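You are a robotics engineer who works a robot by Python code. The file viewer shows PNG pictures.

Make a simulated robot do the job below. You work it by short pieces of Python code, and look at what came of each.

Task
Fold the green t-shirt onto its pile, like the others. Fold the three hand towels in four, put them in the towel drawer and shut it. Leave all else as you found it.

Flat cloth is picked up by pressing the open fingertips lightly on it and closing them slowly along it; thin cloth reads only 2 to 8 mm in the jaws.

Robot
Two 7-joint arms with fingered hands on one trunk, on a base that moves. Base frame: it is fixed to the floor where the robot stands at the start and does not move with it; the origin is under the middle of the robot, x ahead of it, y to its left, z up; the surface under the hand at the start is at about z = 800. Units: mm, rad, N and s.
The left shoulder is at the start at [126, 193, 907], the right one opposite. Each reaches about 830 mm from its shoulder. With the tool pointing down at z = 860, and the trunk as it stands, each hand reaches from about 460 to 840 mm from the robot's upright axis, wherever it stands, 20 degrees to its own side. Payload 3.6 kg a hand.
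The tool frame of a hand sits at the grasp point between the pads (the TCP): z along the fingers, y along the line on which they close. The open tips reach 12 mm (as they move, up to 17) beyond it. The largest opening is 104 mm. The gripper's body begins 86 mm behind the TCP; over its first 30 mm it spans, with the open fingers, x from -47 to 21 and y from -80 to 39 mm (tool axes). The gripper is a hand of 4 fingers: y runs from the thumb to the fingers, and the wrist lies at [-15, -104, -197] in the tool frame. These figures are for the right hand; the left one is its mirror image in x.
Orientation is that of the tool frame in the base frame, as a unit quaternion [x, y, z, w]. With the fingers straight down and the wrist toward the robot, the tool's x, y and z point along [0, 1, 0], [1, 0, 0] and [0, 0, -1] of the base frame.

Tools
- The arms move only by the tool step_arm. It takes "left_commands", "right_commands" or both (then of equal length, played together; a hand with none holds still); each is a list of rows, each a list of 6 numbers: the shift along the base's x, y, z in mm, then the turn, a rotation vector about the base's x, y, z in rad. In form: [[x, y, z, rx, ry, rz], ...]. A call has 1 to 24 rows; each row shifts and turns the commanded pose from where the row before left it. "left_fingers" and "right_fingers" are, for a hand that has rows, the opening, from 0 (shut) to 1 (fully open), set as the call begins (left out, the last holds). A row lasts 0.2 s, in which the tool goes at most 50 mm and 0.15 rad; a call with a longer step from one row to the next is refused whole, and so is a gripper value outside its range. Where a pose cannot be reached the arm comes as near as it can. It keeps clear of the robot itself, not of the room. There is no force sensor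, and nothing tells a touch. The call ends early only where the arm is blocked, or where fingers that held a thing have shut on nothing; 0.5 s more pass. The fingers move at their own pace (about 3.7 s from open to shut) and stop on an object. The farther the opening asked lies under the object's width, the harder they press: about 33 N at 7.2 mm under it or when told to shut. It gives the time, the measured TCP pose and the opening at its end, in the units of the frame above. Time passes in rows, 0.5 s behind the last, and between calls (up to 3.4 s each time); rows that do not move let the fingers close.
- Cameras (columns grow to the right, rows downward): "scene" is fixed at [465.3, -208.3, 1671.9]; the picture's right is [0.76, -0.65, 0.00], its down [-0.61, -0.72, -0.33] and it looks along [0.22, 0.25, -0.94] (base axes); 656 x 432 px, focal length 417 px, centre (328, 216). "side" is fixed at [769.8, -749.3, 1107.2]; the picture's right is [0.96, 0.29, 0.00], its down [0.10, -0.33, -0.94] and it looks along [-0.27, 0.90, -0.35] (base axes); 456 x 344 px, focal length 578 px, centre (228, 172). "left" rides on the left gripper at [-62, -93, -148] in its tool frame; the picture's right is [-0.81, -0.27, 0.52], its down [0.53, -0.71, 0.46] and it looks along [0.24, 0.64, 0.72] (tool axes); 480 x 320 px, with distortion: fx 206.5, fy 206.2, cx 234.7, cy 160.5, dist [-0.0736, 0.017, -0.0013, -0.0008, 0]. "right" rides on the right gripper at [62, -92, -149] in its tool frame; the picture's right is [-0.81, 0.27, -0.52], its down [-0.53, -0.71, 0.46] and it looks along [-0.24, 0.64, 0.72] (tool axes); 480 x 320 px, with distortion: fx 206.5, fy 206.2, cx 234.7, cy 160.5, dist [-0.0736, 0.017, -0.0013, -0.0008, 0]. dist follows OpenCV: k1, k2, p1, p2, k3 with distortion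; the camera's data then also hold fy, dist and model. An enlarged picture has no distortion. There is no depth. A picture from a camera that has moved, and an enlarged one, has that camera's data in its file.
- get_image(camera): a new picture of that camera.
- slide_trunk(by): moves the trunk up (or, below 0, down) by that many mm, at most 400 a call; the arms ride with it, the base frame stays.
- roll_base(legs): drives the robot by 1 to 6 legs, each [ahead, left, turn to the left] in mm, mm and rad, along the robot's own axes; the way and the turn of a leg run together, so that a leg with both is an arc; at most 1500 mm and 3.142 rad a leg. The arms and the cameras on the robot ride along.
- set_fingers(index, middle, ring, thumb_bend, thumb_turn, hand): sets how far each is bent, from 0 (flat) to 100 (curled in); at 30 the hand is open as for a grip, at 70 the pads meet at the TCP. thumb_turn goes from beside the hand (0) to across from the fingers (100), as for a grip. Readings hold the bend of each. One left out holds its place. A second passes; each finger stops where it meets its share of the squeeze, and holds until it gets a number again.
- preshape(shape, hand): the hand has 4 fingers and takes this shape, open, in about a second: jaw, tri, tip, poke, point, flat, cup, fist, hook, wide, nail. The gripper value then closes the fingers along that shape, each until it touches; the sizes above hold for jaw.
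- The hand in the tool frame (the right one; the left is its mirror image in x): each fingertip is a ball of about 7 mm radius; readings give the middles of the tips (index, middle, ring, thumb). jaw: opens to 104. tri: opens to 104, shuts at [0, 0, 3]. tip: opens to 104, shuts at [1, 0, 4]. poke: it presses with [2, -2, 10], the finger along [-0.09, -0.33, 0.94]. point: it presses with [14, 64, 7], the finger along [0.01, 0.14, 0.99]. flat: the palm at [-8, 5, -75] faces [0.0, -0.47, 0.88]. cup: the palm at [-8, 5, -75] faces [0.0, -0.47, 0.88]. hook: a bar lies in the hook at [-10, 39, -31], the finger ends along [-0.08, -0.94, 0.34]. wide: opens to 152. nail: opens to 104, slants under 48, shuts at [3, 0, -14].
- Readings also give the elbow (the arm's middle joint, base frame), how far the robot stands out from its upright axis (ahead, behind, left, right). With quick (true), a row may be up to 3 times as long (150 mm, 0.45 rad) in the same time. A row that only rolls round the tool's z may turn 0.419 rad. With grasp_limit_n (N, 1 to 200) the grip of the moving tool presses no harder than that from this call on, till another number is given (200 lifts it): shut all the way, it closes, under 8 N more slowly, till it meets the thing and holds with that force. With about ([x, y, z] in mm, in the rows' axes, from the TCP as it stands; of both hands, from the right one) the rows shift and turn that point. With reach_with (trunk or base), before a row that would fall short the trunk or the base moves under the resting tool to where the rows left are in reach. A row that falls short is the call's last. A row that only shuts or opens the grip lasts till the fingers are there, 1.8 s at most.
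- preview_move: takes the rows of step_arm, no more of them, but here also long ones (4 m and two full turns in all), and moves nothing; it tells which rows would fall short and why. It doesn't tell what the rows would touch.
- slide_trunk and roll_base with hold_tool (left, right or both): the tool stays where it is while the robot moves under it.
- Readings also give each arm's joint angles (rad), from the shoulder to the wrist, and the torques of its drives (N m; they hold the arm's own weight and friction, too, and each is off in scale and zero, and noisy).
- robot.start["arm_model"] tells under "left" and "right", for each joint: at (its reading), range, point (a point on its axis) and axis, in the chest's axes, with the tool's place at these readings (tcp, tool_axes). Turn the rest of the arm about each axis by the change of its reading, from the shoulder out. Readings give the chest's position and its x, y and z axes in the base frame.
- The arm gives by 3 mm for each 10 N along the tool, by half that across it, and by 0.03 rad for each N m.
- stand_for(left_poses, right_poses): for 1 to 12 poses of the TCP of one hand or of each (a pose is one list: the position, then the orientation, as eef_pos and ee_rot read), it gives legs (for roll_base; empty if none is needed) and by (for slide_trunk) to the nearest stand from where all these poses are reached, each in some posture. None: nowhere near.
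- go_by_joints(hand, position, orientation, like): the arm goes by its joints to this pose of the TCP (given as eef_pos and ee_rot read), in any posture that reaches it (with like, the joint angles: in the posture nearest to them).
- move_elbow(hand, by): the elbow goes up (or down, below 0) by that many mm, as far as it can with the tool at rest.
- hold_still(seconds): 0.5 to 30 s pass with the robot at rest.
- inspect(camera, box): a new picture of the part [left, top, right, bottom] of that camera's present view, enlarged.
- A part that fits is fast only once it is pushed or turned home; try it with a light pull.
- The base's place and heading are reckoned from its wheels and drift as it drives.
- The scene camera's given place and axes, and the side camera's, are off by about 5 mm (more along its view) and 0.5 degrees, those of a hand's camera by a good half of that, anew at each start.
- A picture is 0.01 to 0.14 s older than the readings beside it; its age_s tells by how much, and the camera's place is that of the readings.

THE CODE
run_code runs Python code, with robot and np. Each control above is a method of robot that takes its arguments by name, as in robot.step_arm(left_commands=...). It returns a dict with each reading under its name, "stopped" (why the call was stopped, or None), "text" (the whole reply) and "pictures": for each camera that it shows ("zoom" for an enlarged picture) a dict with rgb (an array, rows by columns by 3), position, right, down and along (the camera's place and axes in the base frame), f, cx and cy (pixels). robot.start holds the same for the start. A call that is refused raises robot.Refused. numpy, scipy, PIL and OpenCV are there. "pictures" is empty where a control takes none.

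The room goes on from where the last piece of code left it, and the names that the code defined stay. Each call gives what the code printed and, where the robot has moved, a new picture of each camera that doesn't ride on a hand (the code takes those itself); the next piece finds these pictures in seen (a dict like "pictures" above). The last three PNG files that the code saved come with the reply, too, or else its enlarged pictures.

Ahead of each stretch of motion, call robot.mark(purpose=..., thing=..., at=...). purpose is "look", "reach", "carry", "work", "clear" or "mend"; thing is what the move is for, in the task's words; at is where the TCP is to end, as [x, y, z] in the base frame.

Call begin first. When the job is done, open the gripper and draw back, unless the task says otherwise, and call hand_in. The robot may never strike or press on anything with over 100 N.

Request:
begin()

```text
The code runs in /workdir/runs/start0.
clock: 0.0
left_eef_pos: [546.0, 163.5, 938.9]
left_ee_rot: [0.708, 0.706, -0.001, 0.001]
left_opening: 103.8
left_shape: jaw
left_bend: [30.0, 30.0, 30.0, 30.0, 97.0]
left_fingertips: [[-6.2, 57.9, 3.5], [10.8, 58.9, 3.9], [27.9, 60.0, 0.3], [0.6, -58.4, 1.8]]
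left_joint angles: [2.683, 0.852, -1.237, 1.93, 1.44, -1.744, 1.037]
left_joint torques: [13.46, -1.96, 6.61, -1.96, -0.58, 0.32, -0.04]
left_elbow: [334.0, 409.0, 997.0]
right_eef_pos: [434.2, -243.3, 935.5]
right_ee_rot: [0.706, 0.708, 0.0, 0.001]
right_opening: 103.8
right_shape: jaw
right_bend: [30.0, 30.0, 30.0, 30.0, 97.0]
right_fingertips: [[6.0, 57.9, 2.7], [-10.1, 58.3, 4.2], [-28.0, 58.8, -0.3], [0.1, -58.4, 2.0]]
right_joint angles: [2.735, 1.239, -1.098, 2.257, -1.464, 1.815, -2.131]
right_joint torques: [7.47, -3.55, 5.29, -3.98, -0.63, -0.49, -0.02]
right_elbow: [236.0, -479.0, 971.0]
trunk travel left (down, up): [-142.0, 394.0]
robot x, y, heading: [-2.4, 2.7, 0.001]
stands out: [620.0, 300.0, 480.0, 550.0]
chest position: [111.5, 0.0, 920.9]
chest axes: [[0.7337, 0.0, -0.6794], [0.0, 1.0, 0.0], [0.6794, 0.0, 0.7337]]
at 0 s; pictures: scene, side
```

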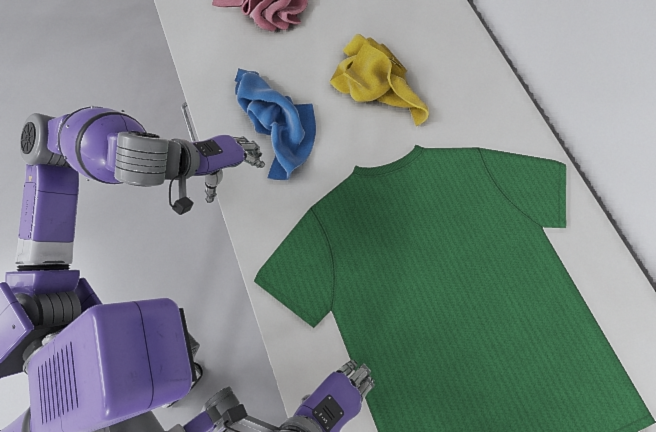

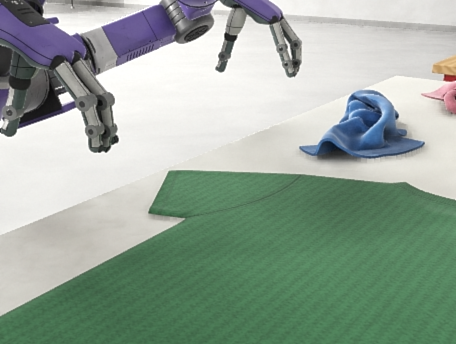

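```python
from PIL import Image
import json
print(robot.start.keys())
print(robot.start['text'] if 'text' in robot.start else '')
def save(p,name,scale=1):
    im=Image.fromarray(np.asarray(p['rgb']).astype(np.uint8))
    if scale!=1: im=im.resize((im.width*scale,im.height*scale),Image.LANCZOS)
    im.save(name)
P={}
for c in ['left','right','scene','side']:
    r=robot.get_image(camera=c)
    P[c]=r['pictures'][c]
    print(c,{k:v for k,v in P[c].items() if k!='rgb'})
save(P['scene'],'scene.png',2);save(P['left'],'left.png',2);save(P['right'],'right.png',2)
print(robot.start['arm_model'])
```

```text
dict_keys(['stopped', 'text', 'clock', 'left_eef_pos', 'left_ee_rot', 'left_opening', 'left_shape', 'left_bend', 'left_fingertips', 'left_joint angles', 'left_joint torques', 'left_elbow', 'right_eef_pos', 'right_ee_rot', 'right_opening', 'right_shape', 'right_bend', 'right_fingertips', 'right_joint angles', 'right_joint torques', 'right_elbow', 'trunk travel left (down, up)', 'robot x, y, heading', 'stands out', 'chest position', 'chest axes', 'pictures', 'arm_model'])
clock: 0.0
left_eef_pos: [546.0, 163.5, 938.9]
left_ee_rot: [0.708, 0.706, -0.001, 0.001]
left_opening: 103.8
left_shape: jaw
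left_bend: [30.0, 30.0, 30.0, 30.0, 97.0]
left_fingertips: [[-6.2, 57.9, 3.5], [10.8, 58.9, 3.9], [27.9, 60.0, 0.3], [0.6, -58.4, 1.8]]
left_joint angles: [2.683, 0.852, -1.237, 1.93, 1.44, -1.744, 1.037]
left_joint torques: [13.46, -1.96, 6.61, -1.96, -0.58, 0.32, -0.04]
left_elbow: [334.0, 409.0, 997.0]
right_eef_pos: [434.2, -243.3, 935.5]
right_ee_rot: [0.706, 0.708, 0.0, 0.001]
right_opening: 103.8
right_shape: jaw
right_bend: [30.0, 30.0, 30.0, 30.0, 97.0]
right_fingertips: [[6.0, 57.9, 2.7], [-10.1, 58.3, 4.2], [-28.0, 58.8, -0.3], [0.1, -58.4, 2.0]]
right_joint angles: [2.735, 1.239, -1.098, 2.257, -1.464, 1.815, -2.131]
right_joint torques: [7.47, -3.55, 5.29, -3.98, -0.63, -0.49, -0.02]
right_elbow: [236.0, -479.0, 971.0]
trunk travel left (down, up): [-142.0, 394.0]
robot x, y, heading: [-2.4, 2.7, 0.001]
stands out: [620.0, 300.0, 480.0, 550.0]
chest position: [111.5, 0.0, 920.9]
chest axes: [[0.7337, 0.0, -0.6794], [0.0, 1.0, 0.0], [0.6794, 0.0, 0.7337]]
left {'position': array([ 453. ,  101.6, 1087.1]), 'right': array([-0.2757, -0.8106, -0.5166]), 'down': array([-0.7125,  0.5331, -0.4563]), 'along': array([ 0.6453,  0.2423, -0.7244]), 'f': 206.5, 'cx': 234.7, 'cy': 160.5, 'fy': 206.2, 'dist': array([-0.0736,  0.017 , -0.0013, -0.0008,  0.    ]), 'model': 'radial', 'age_s': 0.025}
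right {'position': array([ 341. , -181.1, 1084.2]), 'right': array([ 0.2756, -0.8091,  0.519 ]), 'down': array([-0.7113, -0.5348, -0.4561]), 'along': array([ 0.6466, -0.2434, -0.723 ]), 'f': 206.5, 'cx': 234.7, 'cy': 160.5, 'fy': 206.2, 'dist': array([-0.0736,  0.017 , -0.0013, -0.0008,  0.    ]), 'model': 'radial', 'age_s': 0.02}
scene {'position': array([ 465.3, -208.3, 1671.9]), 'right': array([ 0.7588, -0.6513,  0.    ]), 'down': array([-0.6138, -0.7151, -0.3346]), 'along': array([ 0.218 ,  0.2539, -0.9423]), 'f': 417.1, 'cx': 328.0, 'cy': 216.0, 'age_s': 0.073}
side {'position': array([ 769.8, -749.3, 1107.2]), 'right': array([0.9569, 0.2905, 0.    ]), 'down': array([ 0.1011, -0.3331, -0.9375]), 'along': array([-0.2724,  0.897 , -0.3481]), 'f': 577.6, 'cx': 228.0, 'cy': 172.0, 'age_s': 0.063}
{'left': {'at': [2.68292, 0.85085, -1.23761, 1.93103, 1.43972, -1.74411, 1.03725], 'range': [[-1.15192, 2.96706], [-0.40143, 2.56563], [-2.56563, 2.56563], [0.03491, 2.51327], [-2.86234, 2.86234], [-2.00713, 2.00713], [-3.00197, 3.00197]], 'point': [[20.0, 124.6, 0.0], [20.0, 192.6, 0.0], [47.3, 263.0, 55.3], [111.7, 409.0, 207.2], [112.2, 345.0, 279.6], [96.0, 178.9, 382.1], [150.1, 178.8, 372.4]], 'axis': [[0.0, -1.0, 0.0], [-0.8967, 0.0, 0.4427], [-0.2919, -0.7519, -0.5912], [0.9562, -0.2156, -0.1979], [0.0829, 0.8481, -0.5233], [-0.1532, -0.508, -0.8476], [-0.9842, 0.0019, 0.1768]], 'slides': [False, False, False, False, False, False, False], 'tcp': [306.6, 163.5, 308.4], 'tool_axes': [[0.002, 1.0, 0.0004], [0.7335, -0.0017, 0.6797], [0.6797, -0.0011, -0.7335]]}, 'right': {'at': [2.73545, 1.23901, -1.09729, 2.25619, -1.46503, 1.81584, -2.13105], 'range': [[-1.15192, 2.96706], [-0.40143, 2.56563], [-2.56563, 2.56563], [0.03491, 2.51327], [-2.86234, 2.86234], [-2.00713, 2.00713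], [-3.00197, 3.00197]], 'point': [[20.0, -124.6, 0.0], [20.0, -192.6, 0.0], [32.0, -281.1, 28.0], [57.6, -479.1, 121.2], [45.3, -419.3, 196.1], [16.2, -258.1, 303.5], [70.3, -258.1, 293.8]], 'axis': [[0.0, -1.0, 0.0], [0.9187, 0.0, -0.395], [0.1287, -0.9455, 0.2993], [-0.9879, -0.1485, -0.0445], [-0.1484, 0.8229, 0.5484], [-0.1488, 0.5296, -0.8351], [0.9845, -0.0003, -0.1756]], 'slides': [False, False, False, False, False, False, False], 'tcp': [226.9, -243.3, 230.0], 'tool_axes': [[-0.0001, 1.0, -0.0021], [0.7327, 0.0015, 0.6805], [0.6805, -0.0014, -0.7327]]}}
at 0 s; pictures: scene.png, left.png, right.png
```

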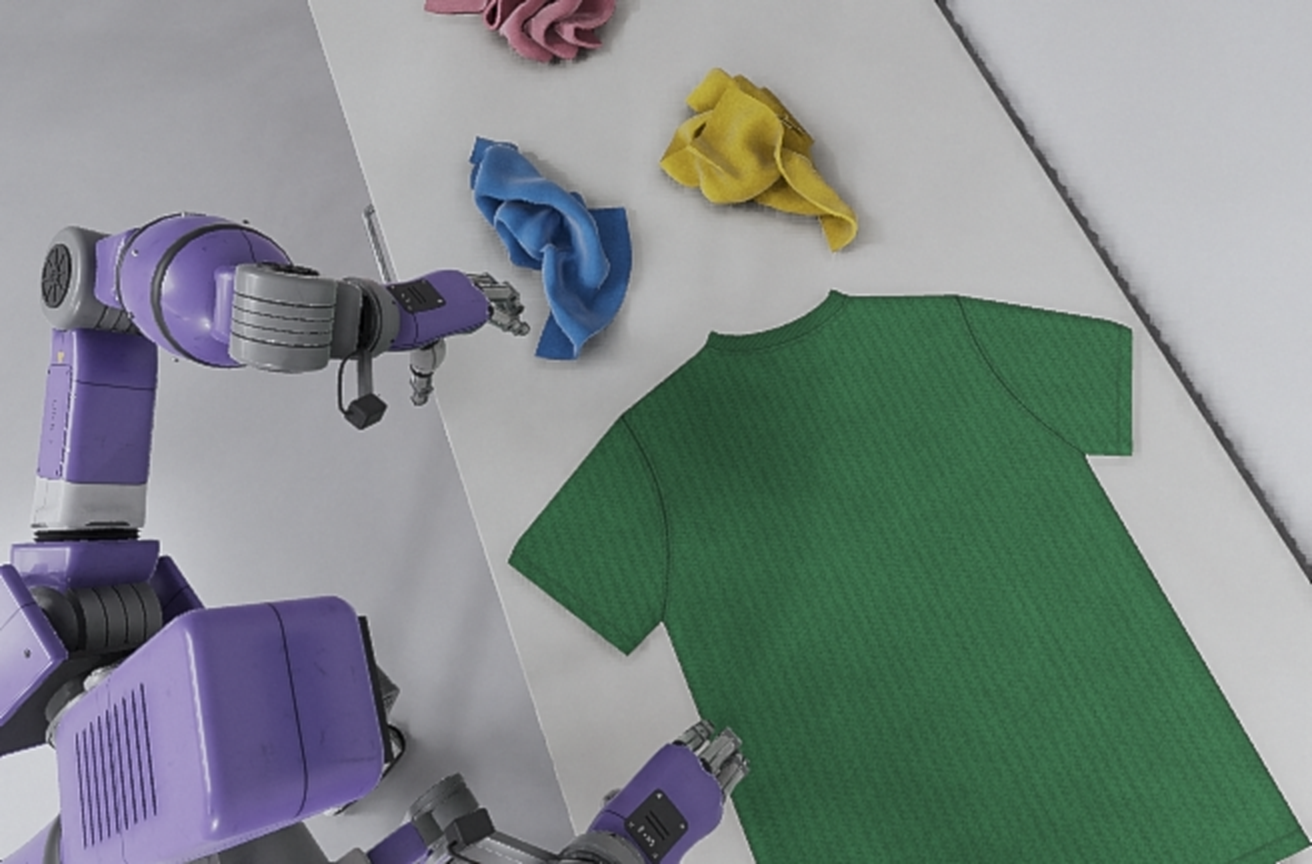

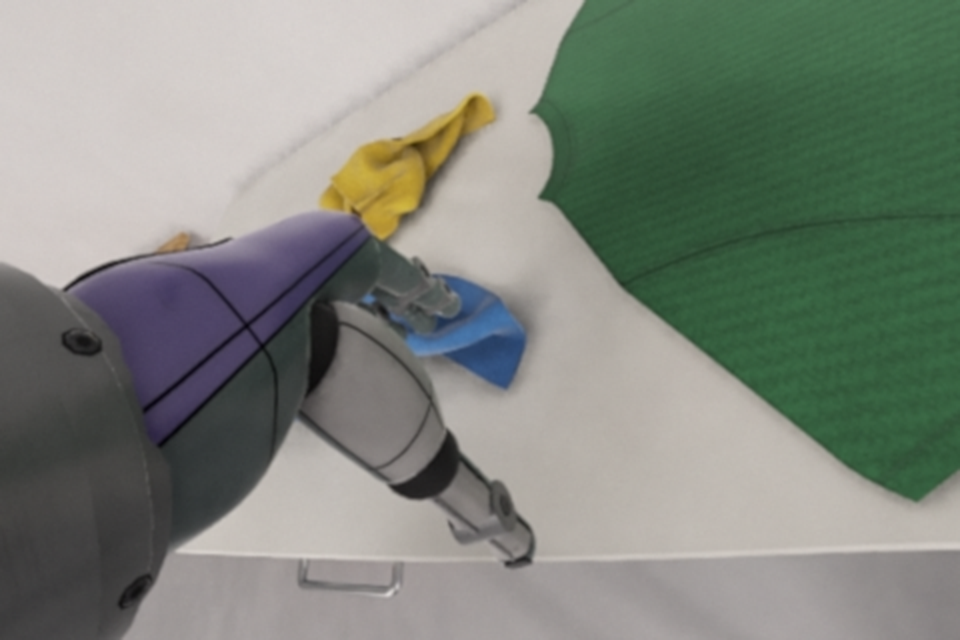

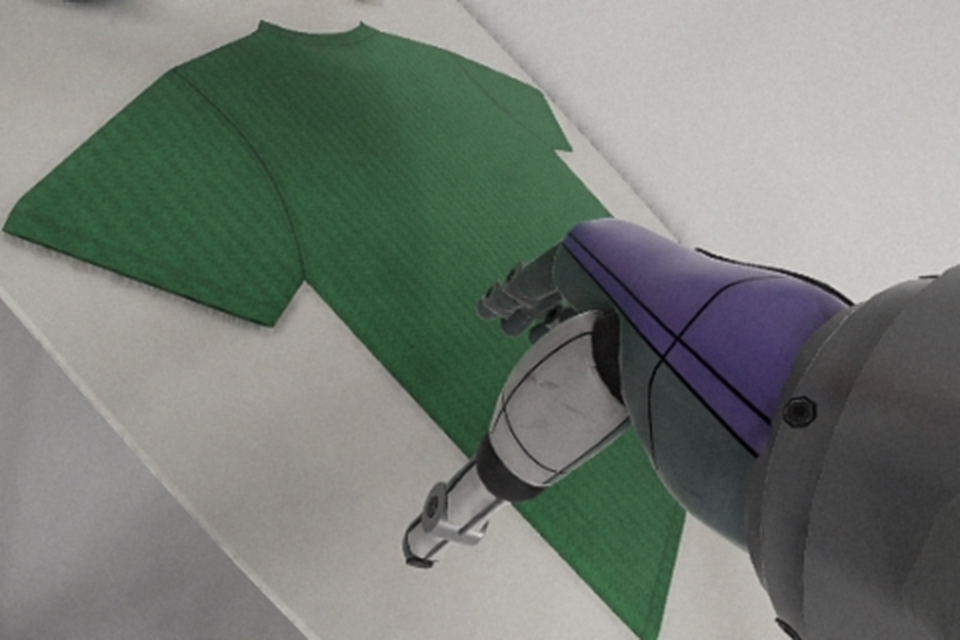

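```python
import cv2
def proj(p,X):
    X=np.asarray(X,float); d=X-np.asarray(p['position'])
    z=d@p['along']; x=d@p['right']/z; y=d@p['down']/z
    if p.get('dist') is not None:
        k1,k2,p1,p2,k3=p['dist']; r2=x*x+y*y
        rad=1+k1*r2+k2*r2**2+k3*r2**3
        x,y=x*rad+2*p1*x*y+p2*(r2+2*x*x), y*rad+p1*(r2+2*y*y)+2*p2*x*y
    u=p['f']*x+p['cx']; v=p.get('fy',p['f'])*y+p['cy']
    return np.stack([u,v,z],-1)
def ray(p,u,v):
    fy=p.get('fy',p['f'])
    if p.get('dist') is not None:
        K=np.array([[p['f'],0,p['cx']],[0,fy,p['cy']],[0,0,1.]])
        x,y=cv2.undistortPointsIter(np.array([[[u,v]]],float),K,np.asarray(p['dist']),None,None,(3,50,1e-9))[0,0]
    else: x,y=(u-p['cx'])/p['f'],(v-p['cy'])/fy
    d=x*np.asarray(p['right'])+y*np.asarray(p['down'])+np.asarray(p['along'])
    return d/np.linalg.norm(d)
def back(p,u,v,z=800):
    d=ray(p,u,v); o=np.asarray(p['position']); return o+d*(z-o[2])/d[2]
def tri(obs):
    A=np.zeros((3,3));b=np.zeros(3)
    for p,u,v in obs:
        d=ray(p,u,v);M=np.eye(3)-np.outer(d,d);A+=M;b+=M@p['position']
    X=np.linalg.solve(A,b)
    res=[np.linalg.norm((np.eye(3)-np.outer(ray(p,u,v),ray(p,u,v)))@(X-p['position'])) for p,u,v in obs]
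    return X,res
def ortho(p,name=None,xr=(200,1300),yr=(-900,1000),z=800,s=0.7,grid=100):
    # picture up = +x, picture left = +y
    xs=np.arange(xr[1],xr[0],-1/s); ys=np.arange(yr[1],yr[0],-1/s)
    Y,X=np.meshgrid(ys,xs); Q=proj(p,np.stack([X,Y,np.full_like(X,z)],-1))
    d=np.stack([X,Y,np.full_like(X,z)],-1)-p['position']
    bad=(Q[...,2]<=0)|((d@p['along'])/np.linalg.norm(d,axis=-1)<0.45)
    u=Q[...,0].astype(np.float32)-0.5;v=Q[...,1].astype(np.float32)-0.5;u[bad]=-10
    im=cv2.remap(np.asarray(p['rgb']).astype(np.uint8),u,v,cv2.INTER_CUBIC)
    if grid:
        ov=im.copy()
        for x in range(int(np.ceil(xr[0]/grid))*grid,int(xr[1])+1,grid):
            r=int(round((xr[1]-x)*s)); cv2.line(ov,(0,r),(im.shape[1],r),(255,255,255),1)
        for y in range(int(np.ceil(yr[0]/grid))*grid,int(yr[1])+1,grid):
            c=int(round((yr[1]-y)*s)); cv2.line(ov,(c,0),(c,im.shape[0]),(255,255,255),1)
        im=cv2.addWeighted(im,0.7,ov,0.3,0)
        for x in range(int(np.ceil(xr[0]/grid))*grid,int(xr[1])+1,grid):
            r=int(round((xr[1]-x)*s)); cv2.putText(im,str(x),(2,r-2),0,0.4,(255,0,0),1)
        for y in range(int(np.ceil(yr[0]/grid))*grid,int(yr[1])+1,grid):
            c=int(round((yr[1]-y)*s)); cv2.putText(im,str(y),(c+2,12),0,0.4,(255,0,0),1)
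    if name: Image.fromarray(im).save(name)
    return im
ortho(P['scene'],'o_scene.png')
save(P['side'],'side.png',3)
r=robot.inspect(camera='side',box=[340,30,456,130]); save(r['pictures']['zoom'],'z.png')
```

```text
at 0 s; pictures: o_scene.png, side.png, z.png
```

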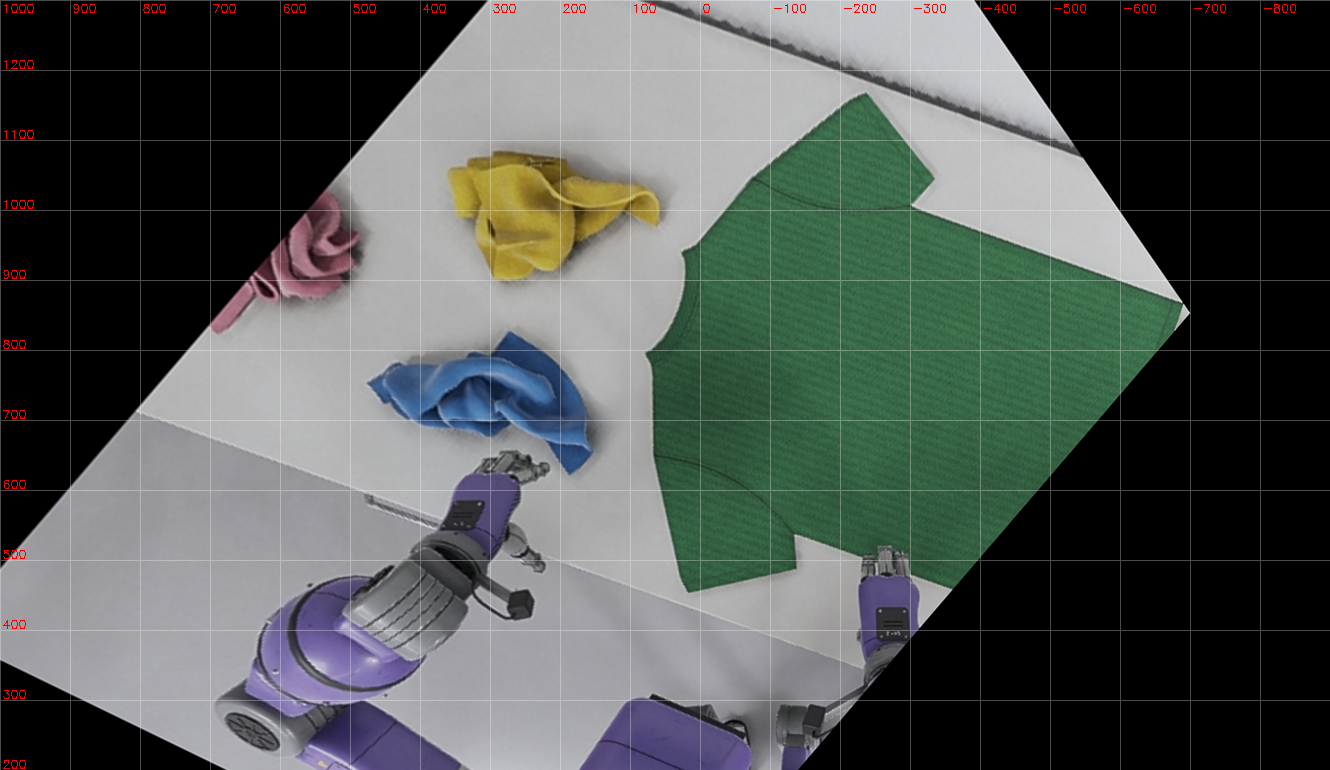

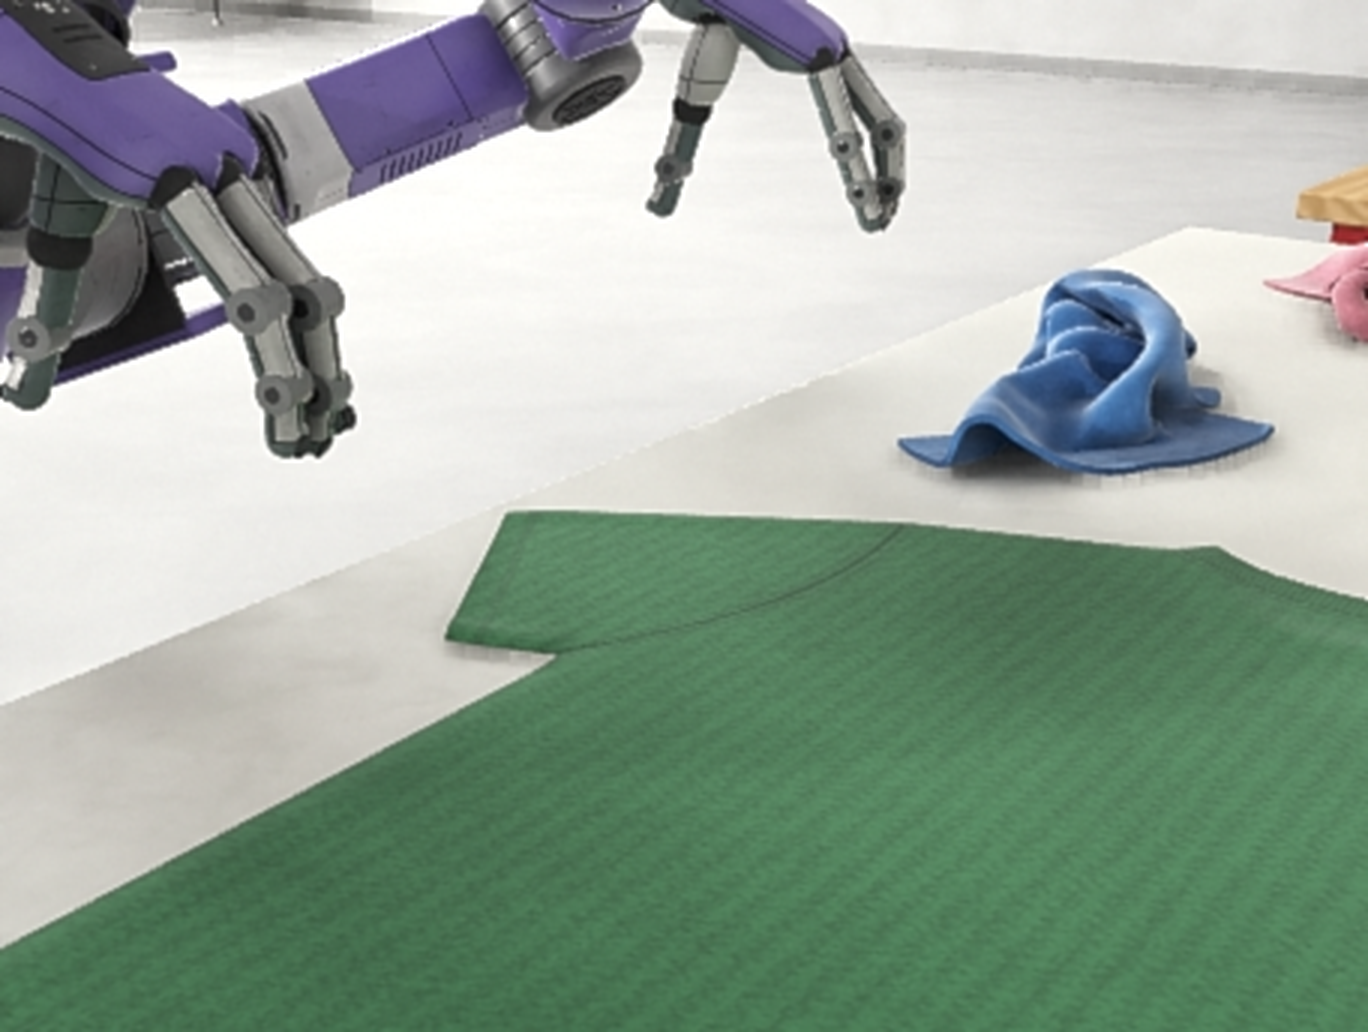

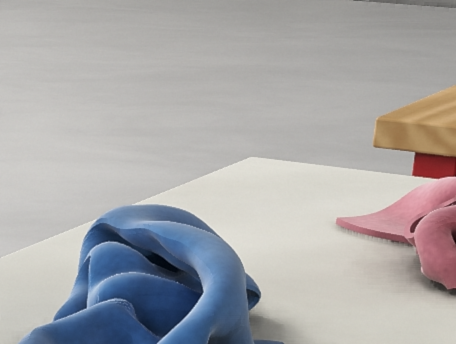

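```python
r=robot.inspect(camera='left',box=[20,80,160,170]); save(r['pictures']['zoom'],'z1.png',2)
r=robot.inspect(camera='left',box=[100,240,260,320]); save(r['pictures']['zoom'],'z2.png',2)
r=robot.inspect(camera='side',box=[0,0,456,100]); save(r['pictures']['zoom'],'z3.png',2)
print(back(P['side'],1190/3,227/3), back(P['side'],1298/3,195/3),back(P['side'],1298/3,195/3,850))
print(tri([(P['side'],1298/3,195/3),(P['left'],185/2,234/2)]))
print(back(P['left'],235/2,195/2))
```

```text
[754.0436119 912.7509569 800.       ] [ 854.22916135 1120.44025504  800.        ] [840.48743587 816.12055207 850.        ]
(array([824.49474801, 362.12528932, 957.73783509]), [np.float64(33.04951215990709), np.float64(33.049512159906826)])
[1508.05419664  663.06379988  800.        ]
at 0 s; pictures: z1.png, z2.png, z3.png
```

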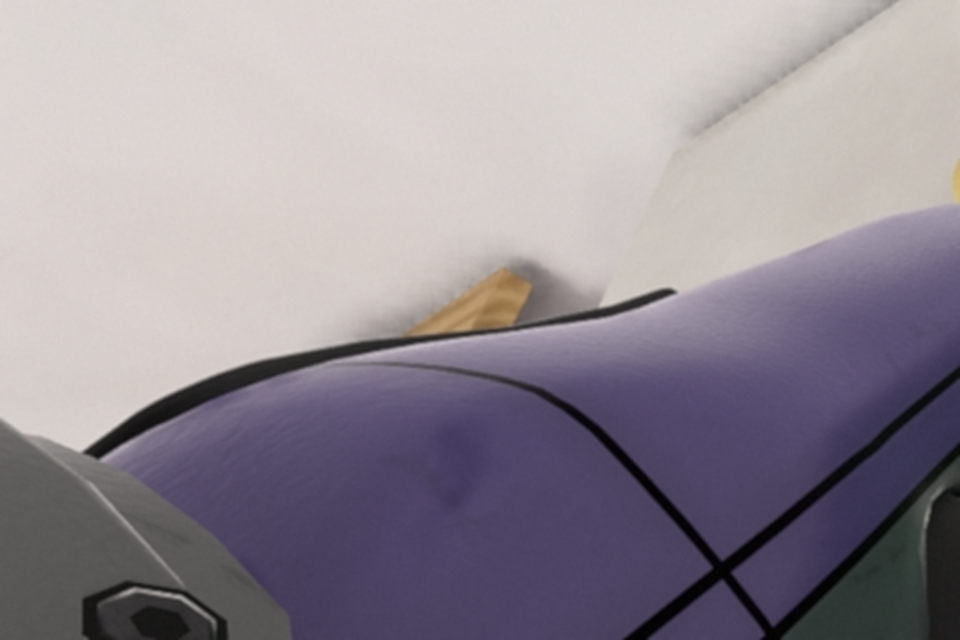

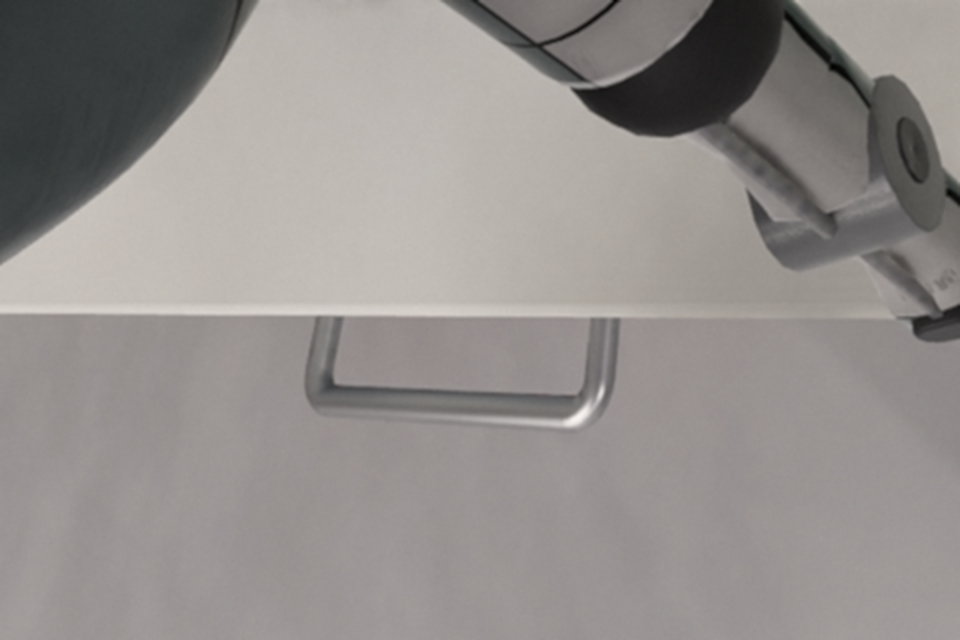

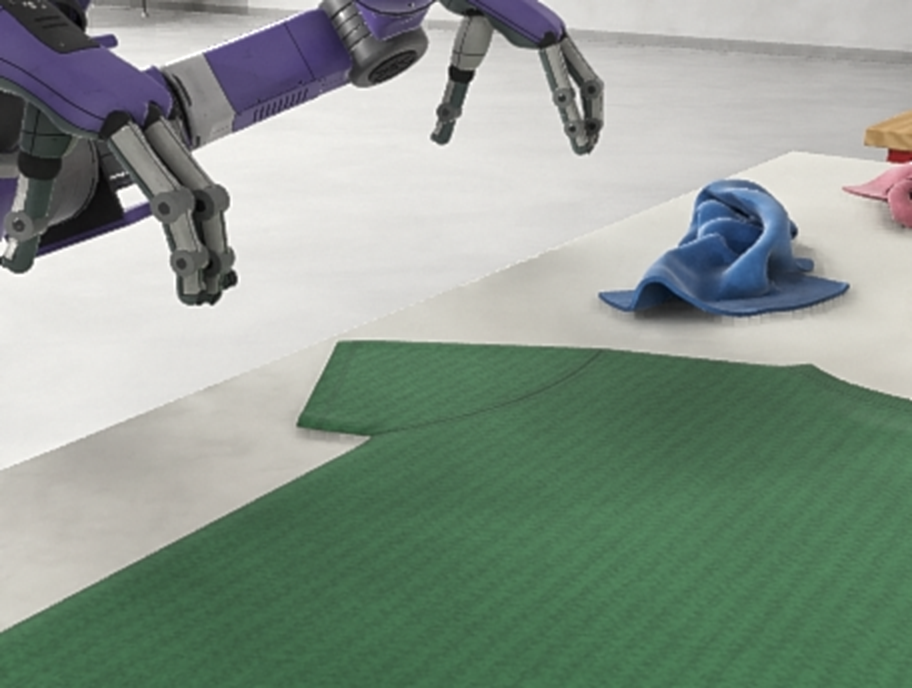

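```python
from scipy.spatial.transform import Rotation as R, Slerp
TH=np.radians(-19.4)
U=np.array([np.cos(TH),np.sin(TH),0]); W=np.array([-np.sin(TH),np.cos(TH),0]); Z=np.array([0,0,1.])
def T2B(u,w,z): return u*U+w*W+z*Z
def B2T(X): X=np.asarray(X,float); return np.array([X@U,X@W,X[2]])
d=ray(P['left'],185/2,234/2);o=P['left']['position']
for uu in (1150,1200):
    t=(uu-o@U)/(d@U); print(B2T(o+t*d))
for z in (800,750,700): print(B2T(back(P['side'],1298/3,195/3,z)))
print('corner',B2T(back(P['side'],1190/3,227/3)),B2T(back(P['left'],235/2,195/2)))
R0=R.from_matrix(np.array([[0,1,0],[1,0,0],[0,0,-1.]]).T)
def ori(yaw,pitch=0,roll=0):
    # yaw (deg, base) of the thumb->fingers line; pitch>0: fingers tilt forward; roll about forward axis
    return R.from_euler('z',yaw,degrees=True)*R.from_euler('y',-pitch,degrees=True)*R.from_euler('x',roll,degrees=True)*R0
S=robot.start
def pose(h): return np.array(S[h+'_eef_pos'],float),R.from_quat(S[h+'_ee_rot'])
def rows_to(p0,r0,p1,r1,n=None,vs=45,ws=0.14):
    dp=np.asarray(p1,float)-p0; rv=(r1*r0.inv()).as_rotvec()
    if n is None: n=int(max(1,np.ceil(np.linalg.norm(dp)/vs),np.ceil(np.linalg.norm(rv)/ws)))
    return [list(dp/n)+list(rv/n) for i in range(n)]
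p0,r0=pose('left')
for tgt,y,pt in [([560,520,1230],55,10),([600,480,1200],50,10),([520,560,1250],55,15)]:
    rows=rows_to(p0,r0,tgt,ori(y,pt))
    print(robot.preview_move(left_commands=rows)['text'])
```

```text
[1150.         1311.62193011  811.75902596]
[1200.         1382.03613983  793.55990315]
[ 433.56159674 1340.56636056  800.        ]
[ 345.43992658 1632.17206675  750.        ]
[ 257.31825642 1923.77777294  700.        ]
corner [ 408.05062885 1111.39136323  800.        ] [1202.18686541 1126.33378861  800.        ]
left hand would fall short: row 6, 7, 8, 9, 10, 11 (row 6: joint 1, 6 at its end (1 is at the shoulder); short by 37.0 mm and 0.087 rad; the last pose is in reach with the trunk moved by 150.0 mm; with reach_with the robot looks for a place from which the rows are in reach)
left fingertips at the last pose, as now bent (base frame): [[598.0, 564.0, 1238.0], [585.0, 574.0, 1237.0], [571.0, 584.0, 1241.0], [527.0, 473.0, 1218.0]]
left hand would fall short: row 8, 10 (row 8: joint 1, 6 at its end (1 is at the shoulder); short by 41.0 mm and 0.087 rad; the last pose is in reach with the trunk moved by 150.0 mm; with reach_with the robot looks for a place from which the rows are in reach)
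left fingertips at the last pose, as now bent (base frame): [[642.0, 520.0, 1207.0], [629.0, 532.0, 1206.0], [617.0, 543.0, 1210.0], [563.0, 435.0, 1188.0]]
left hand would fall short: row 6, 7, 8, 9, 10, 11, 12 (row 6: joint 1, 6 at its end (1 is at the shoulder); short by 40.0 mm and 0.087 rad; the last pose is in reach with the trunk moved by 150.0 mm; with reach_with the robot looks for a place from which the rows are in reach)
left fingertips at the last pose, as now bent (base frame): [[557.0, 603.0, 1262.0], [544.0, 613.0, 1261.0], [530.0, 623.0, 1265.0], [487.0, 513.0, 1232.0]]
at 0 s; pictures: scene, side
```

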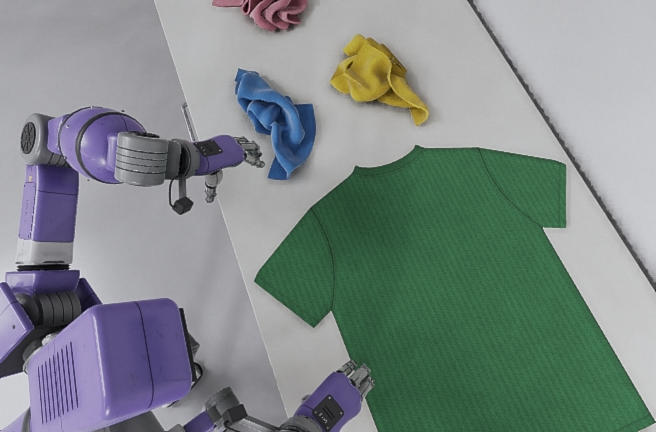

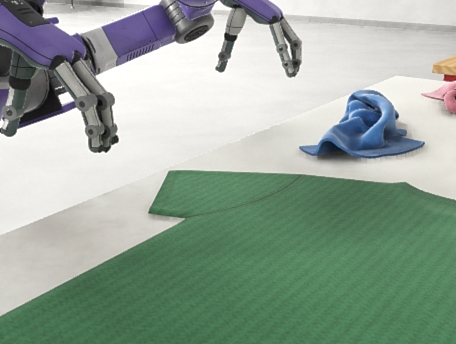

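```python
AM=robot.start['arm_model']
def fk(h,q,chest=None):
    m=AM[h]; Rm=np.eye(3); t=np.zeros(3); pts=[];axs=[]
    for i in range(7):
        a=np.array(m['axis'][i]);a=a/np.linalg.norm(a);p=np.array(m['point'][i])
        pts.append(Rm@p+t);axs.append(Rm@a)
        Ri=R.from_rotvec(a*(q[i]-m['at'][i])).as_matrix()
        t=t+Rm@(p-Ri@p); Rm=Rm@Ri
    tcp=Rm@np.array(m['tcp'])+t; Rt=Rm@np.array(m['tool_axes']).T
    pts=np.array(pts);axs=np.array(axs)
    if chest is not None:
        cp,cR=chest; tcp=cR@tcp+cp;Rt=cR@Rt;pts=pts@cR.T+cp;axs=axs@cR.T
    return tcp,Rt,pts,axs
def chest(S): return np.array(S['chest position'],float),np.array(S['chest axes'],float).T
t,Rt,pts,axs=fk('left',S['left_joint angles'],chest(S));print(t,pts)
for tgt,y,pt in [([480,620,1150],55,20),([500,620,1100],50,15),([500,650,1200],50,30),([450,650,1150],60,25),([520,680,1120],50,20),([520,680,1180],50,25)]:
    rows=rows_to(p0,r0,tgt,ori(y,pt))
    print(tgt,robot.preview_move(left_commands=rows)['text'].split('\n')[0])
```

```text
[546.13554302 164.01405894 939.19555883] [[ 126.174       124.6         907.312     ]
 [ 126.174       192.6         907.312     ]
 [ 183.6974152   263.07087571  929.31366424]
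 [ 333.97613511  409.26402108  996.97551092]
 [ 383.62660765  345.42320344 1049.85901125]
 [ 441.64213533  179.54278687 1136.3153721 ]
 [ 474.75123506  179.42764103 1092.44758987]]
[480, 620, 1150] every row is in reach
[500, 620, 1100] every row is in reach
[500, 650, 1200] every row is in reach
[450, 650, 1150] every row is in reach
[520, 680, 1120] every row is in reach
[520, 680, 1180] left hand would fall short: row 13 (row 13: joint 1 at its end (1 is at the shoulder); short by 21.0 mm and 0.035 rad; the last pose is in reach with the trunk moved by 100.0 mm; with reach_with the robot looks for a place from which the rows are in reach)
at 0 s; pictures: scene, side
```

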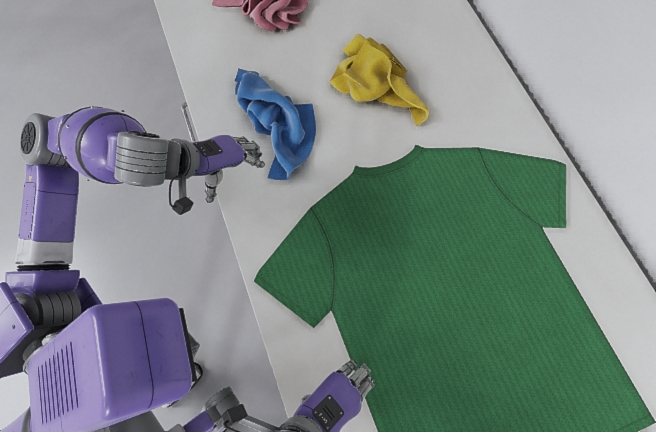

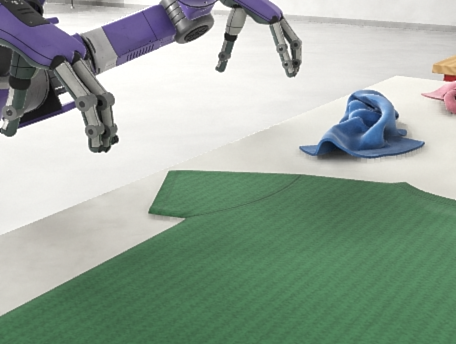

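```python
CMD={h:pose(h) for h in ('left','right')}
def upd(r):
    global S
    S=r
    if r.get('stopped'): print('STOPPED:',r['stopped'])
    return r
def brief():
    for h in ('left','right'):
        print(h,'T',np.round(B2T(S[h+'_eef_pos']),1),'B',S[h+'_eef_pos'],'open',S[h+'_opening'],'q',np.round(S[h+'_joint angles'],2),'elb',np.round(B2T(S[h+'_elbow'])))
    print('base',S['robot x, y, heading'],'chest',S['chest position'],S['chest axes'][0],'trunk',S['trunk travel left (down, up)'],'out',S['stands out'],'clock',S['clock'])
def img(c):
    return robot.get_image(camera=c)['pictures'][c]
def zoom(c,box):
    return robot.inspect(camera=c,box=[int(b) for b in box])['pictures']['zoom']
tgt=[490,650,1200];rt=ori(55,30)
rows=rows_to(p0,r0,tgt,rt)
pv=robot.preview_move(left_commands=rows)['text'].split('\n')[0];print(pv)
if 'every row' in pv:
    robot.mark(purpose='look',thing='pile of t-shirts',at=tgt)
    r=upd(robot.step_arm(left_commands=rows)); print(r['text'])
    PL=img('left');save(PL,'left.png',2)
```

```text
every row is in reach
clock: 3.2
left_eef_pos: [489.6, 650.2, 1199.0]
left_ee_rot: [0.291, 0.922, 0.244, 0.077]
left_opening: 103.8
left_shape: jaw
left_bend: [30.0, 30.0, 30.0, 30.0, 97.0]
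left_fingertips: [[-6.2, 57.9, 3.5], [10.8, 58.9, 3.9], [27.9, 60.0, 0.3], [0.6, -58.4, 1.8]]
left_joint angles: [2.944, 0.852, -0.579, 0.855, 0.054, -1.656, 0.063]
left_joint torques: [10.37, -7.07, 0.43, 3.85, -0.03, 1.0, 0.02]
left_elbow: [288.0, 417.0, 1055.0]
right_eef_pos: [434.3, -243.2, 935.4]
right_ee_rot: [0.706, 0.708, 0.0, 0.001]
right_opening: 103.8
right_shape: jaw
right_bend: [30.0, 30.0, 30.0, 30.0, 97.0]
right_fingertips: [[6.0, 57.9, 2.7], [-10.1, 58.3, 4.2], [-28.0, 58.8, -0.3], [0.1, -58.4, 2.0]]
right_joint angles: [2.735, 1.239, -1.098, 2.257, -1.466, 1.815, -2.131]
right_joint torques: [7.56, -3.19, 5.51, -3.87, -0.55, -0.44, -0.04]
right_elbow: [236.0, -479.0, 971.0]
left joints allow a turn about the tool's z of: [0.175, -0.698]
trunk travel left (down, up): [-142.0, 394.0]
robot x, y, heading: [-2.4, 2.7, 0.001]
stands out: [540.0, 300.0, 720.0, 550.0]
chest position: [111.4, 0.1, 921.3]
chest axes: [[0.7339, -0.0001, -0.6792], [0.0, 1.0, -0.0001], [0.6792, 0.0, 0.7339]]
at 3 s; pictures: scene, side, left.png
```

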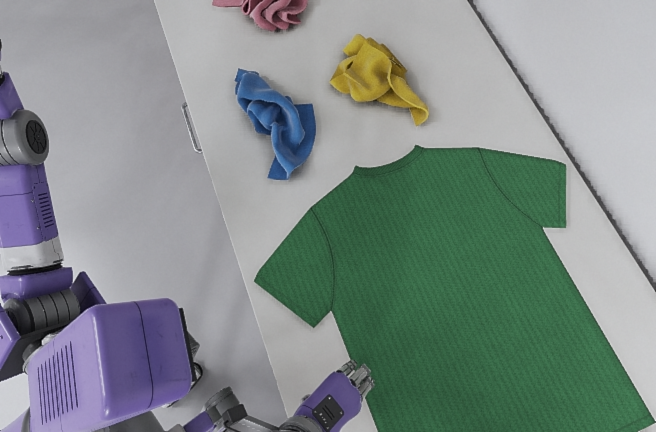

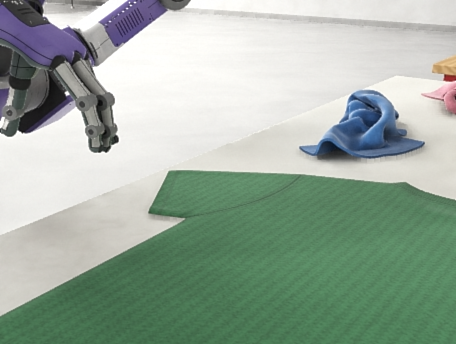

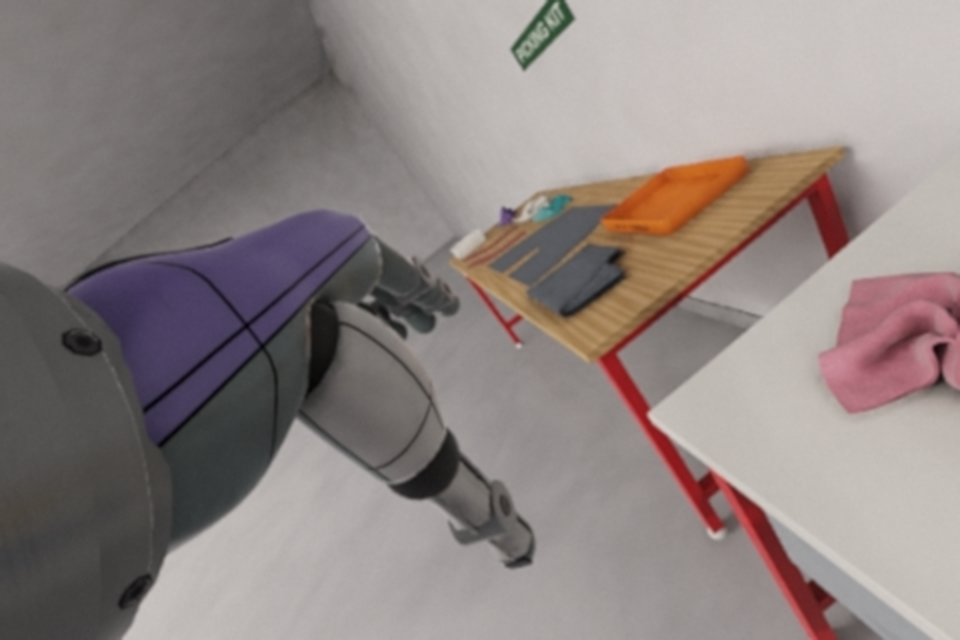

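```python
z1=zoom('left',[220,70,400,190]);save(z1,'z1.png',2)
z2=zoom('left',[220,85,300,140]);save(z2,'z2.png',2)
z3=zoom('left',[320,200,480,320]);save(z3,'z3.png',2)
PS0=img('scene')
```

```text
at 3 s; pictures: z1.png, z2.png, z3.png
```

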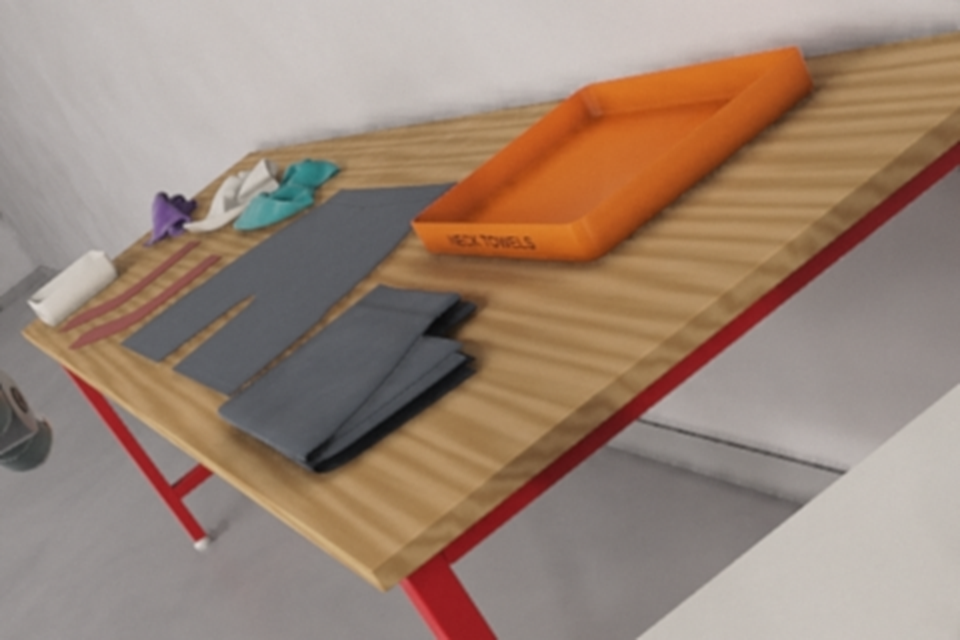

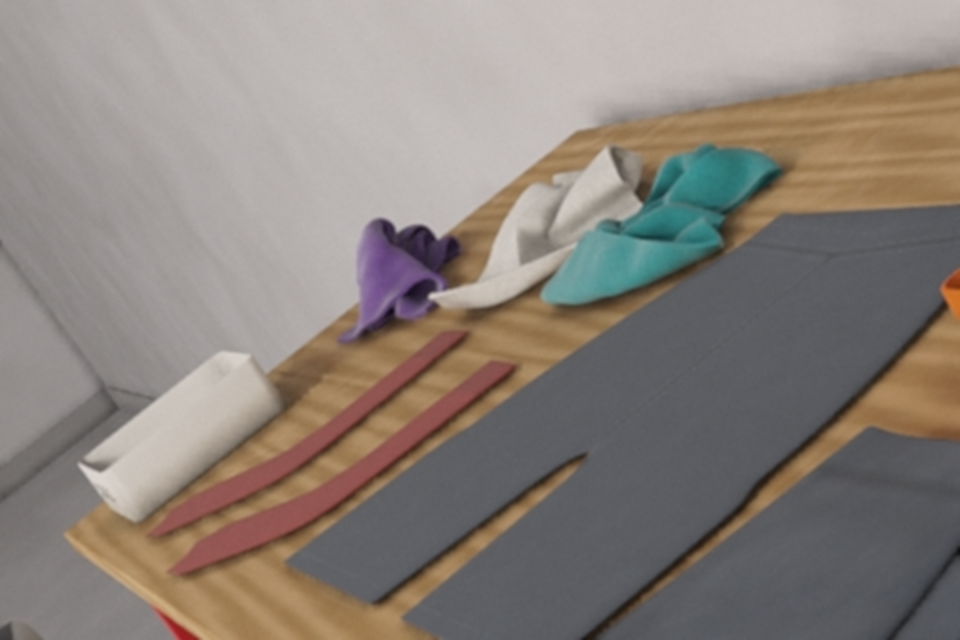

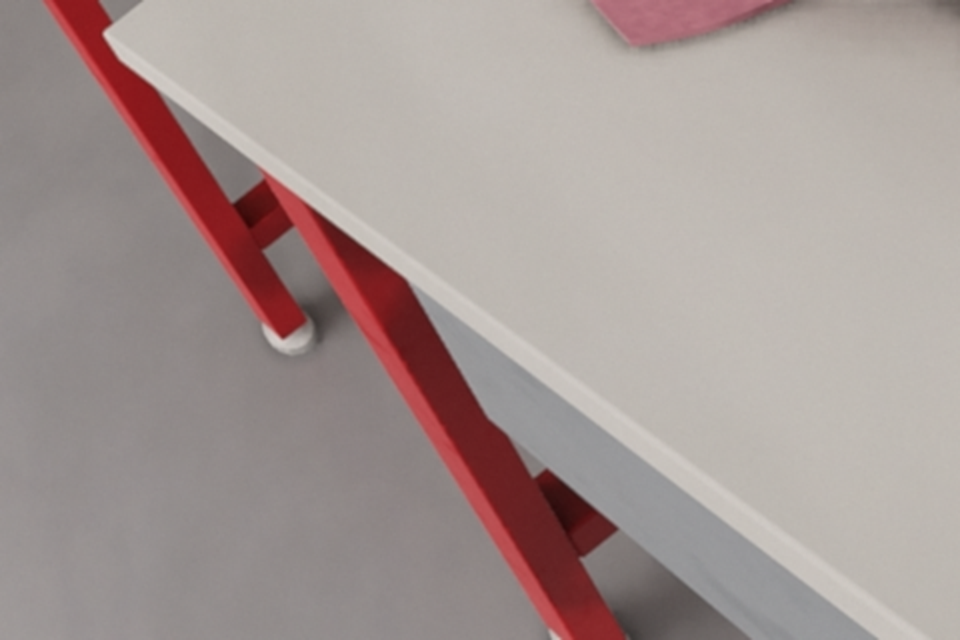

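```python
def orthoT(p,name=None,ur=(300,1300),wr=(-1100,1200),z=800,s=0.6,grid=100,off=None):
    q=dict(p)
    M=np.array([U,W,Z])
    for k in ('position','right','down','along'): q[k]=M@np.asarray(p[k],float)
    if off is not None: q['position']=q['position']+np.asarray(off)
    return ortho(q,name,ur,wr,z,s,grid)
a=orthoT(PS0,'o1.png',ur=(350,1250),wr=(-550,450),s=1.2,grid=50)
b=orthoT(P['right'],'o2.png',ur=(350,1250),wr=(-750,450),s=1.0,grid=50)
for n,(x,y) in dict(nearsl_top=(510,562),nearsl_bot=(627,655),neararm=(664,622),nearsh=(622,417),nearcol=(711,332),farcol=(833,290),farsh=(958,295),farsl_top=(1132,327),farsl_bot=(1132,455),fararm=(1086,455),farhem=(1308,844),e1=(308,0),e2=(575,830)).items():
    print(n,np.round(B2T(back(PS0,x/2,y/2,803))))
print(B2T(back(P['right'],655/2,645/2,803)),B2T(back(P['right'],685/2,512/2,803)))
```

```text
nearsl_top [425. 166. 803.]
nearsl_bot [506.  34. 803.]
neararm [553.  51. 803.]
nearsh [591. 276. 803.]
nearcol [723. 337. 803.]
farcol [878. 335. 803.]
farsh [1012.  276.  803.]
farsl_top [1180.  166.  803.]
farsl_bot [1096.   32.  803.]
fararm [1049.   50.  803.]
farhem [1042. -360.  803.]
e1 [406. 995. 803.]
e2 [404. -99. 803.]
[ 556.48584578 -370.6502302   803.        ] [ 696.49767337 -370.26062104  803.        ]
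at 3 s; pictures: o1.png, o2.png
```

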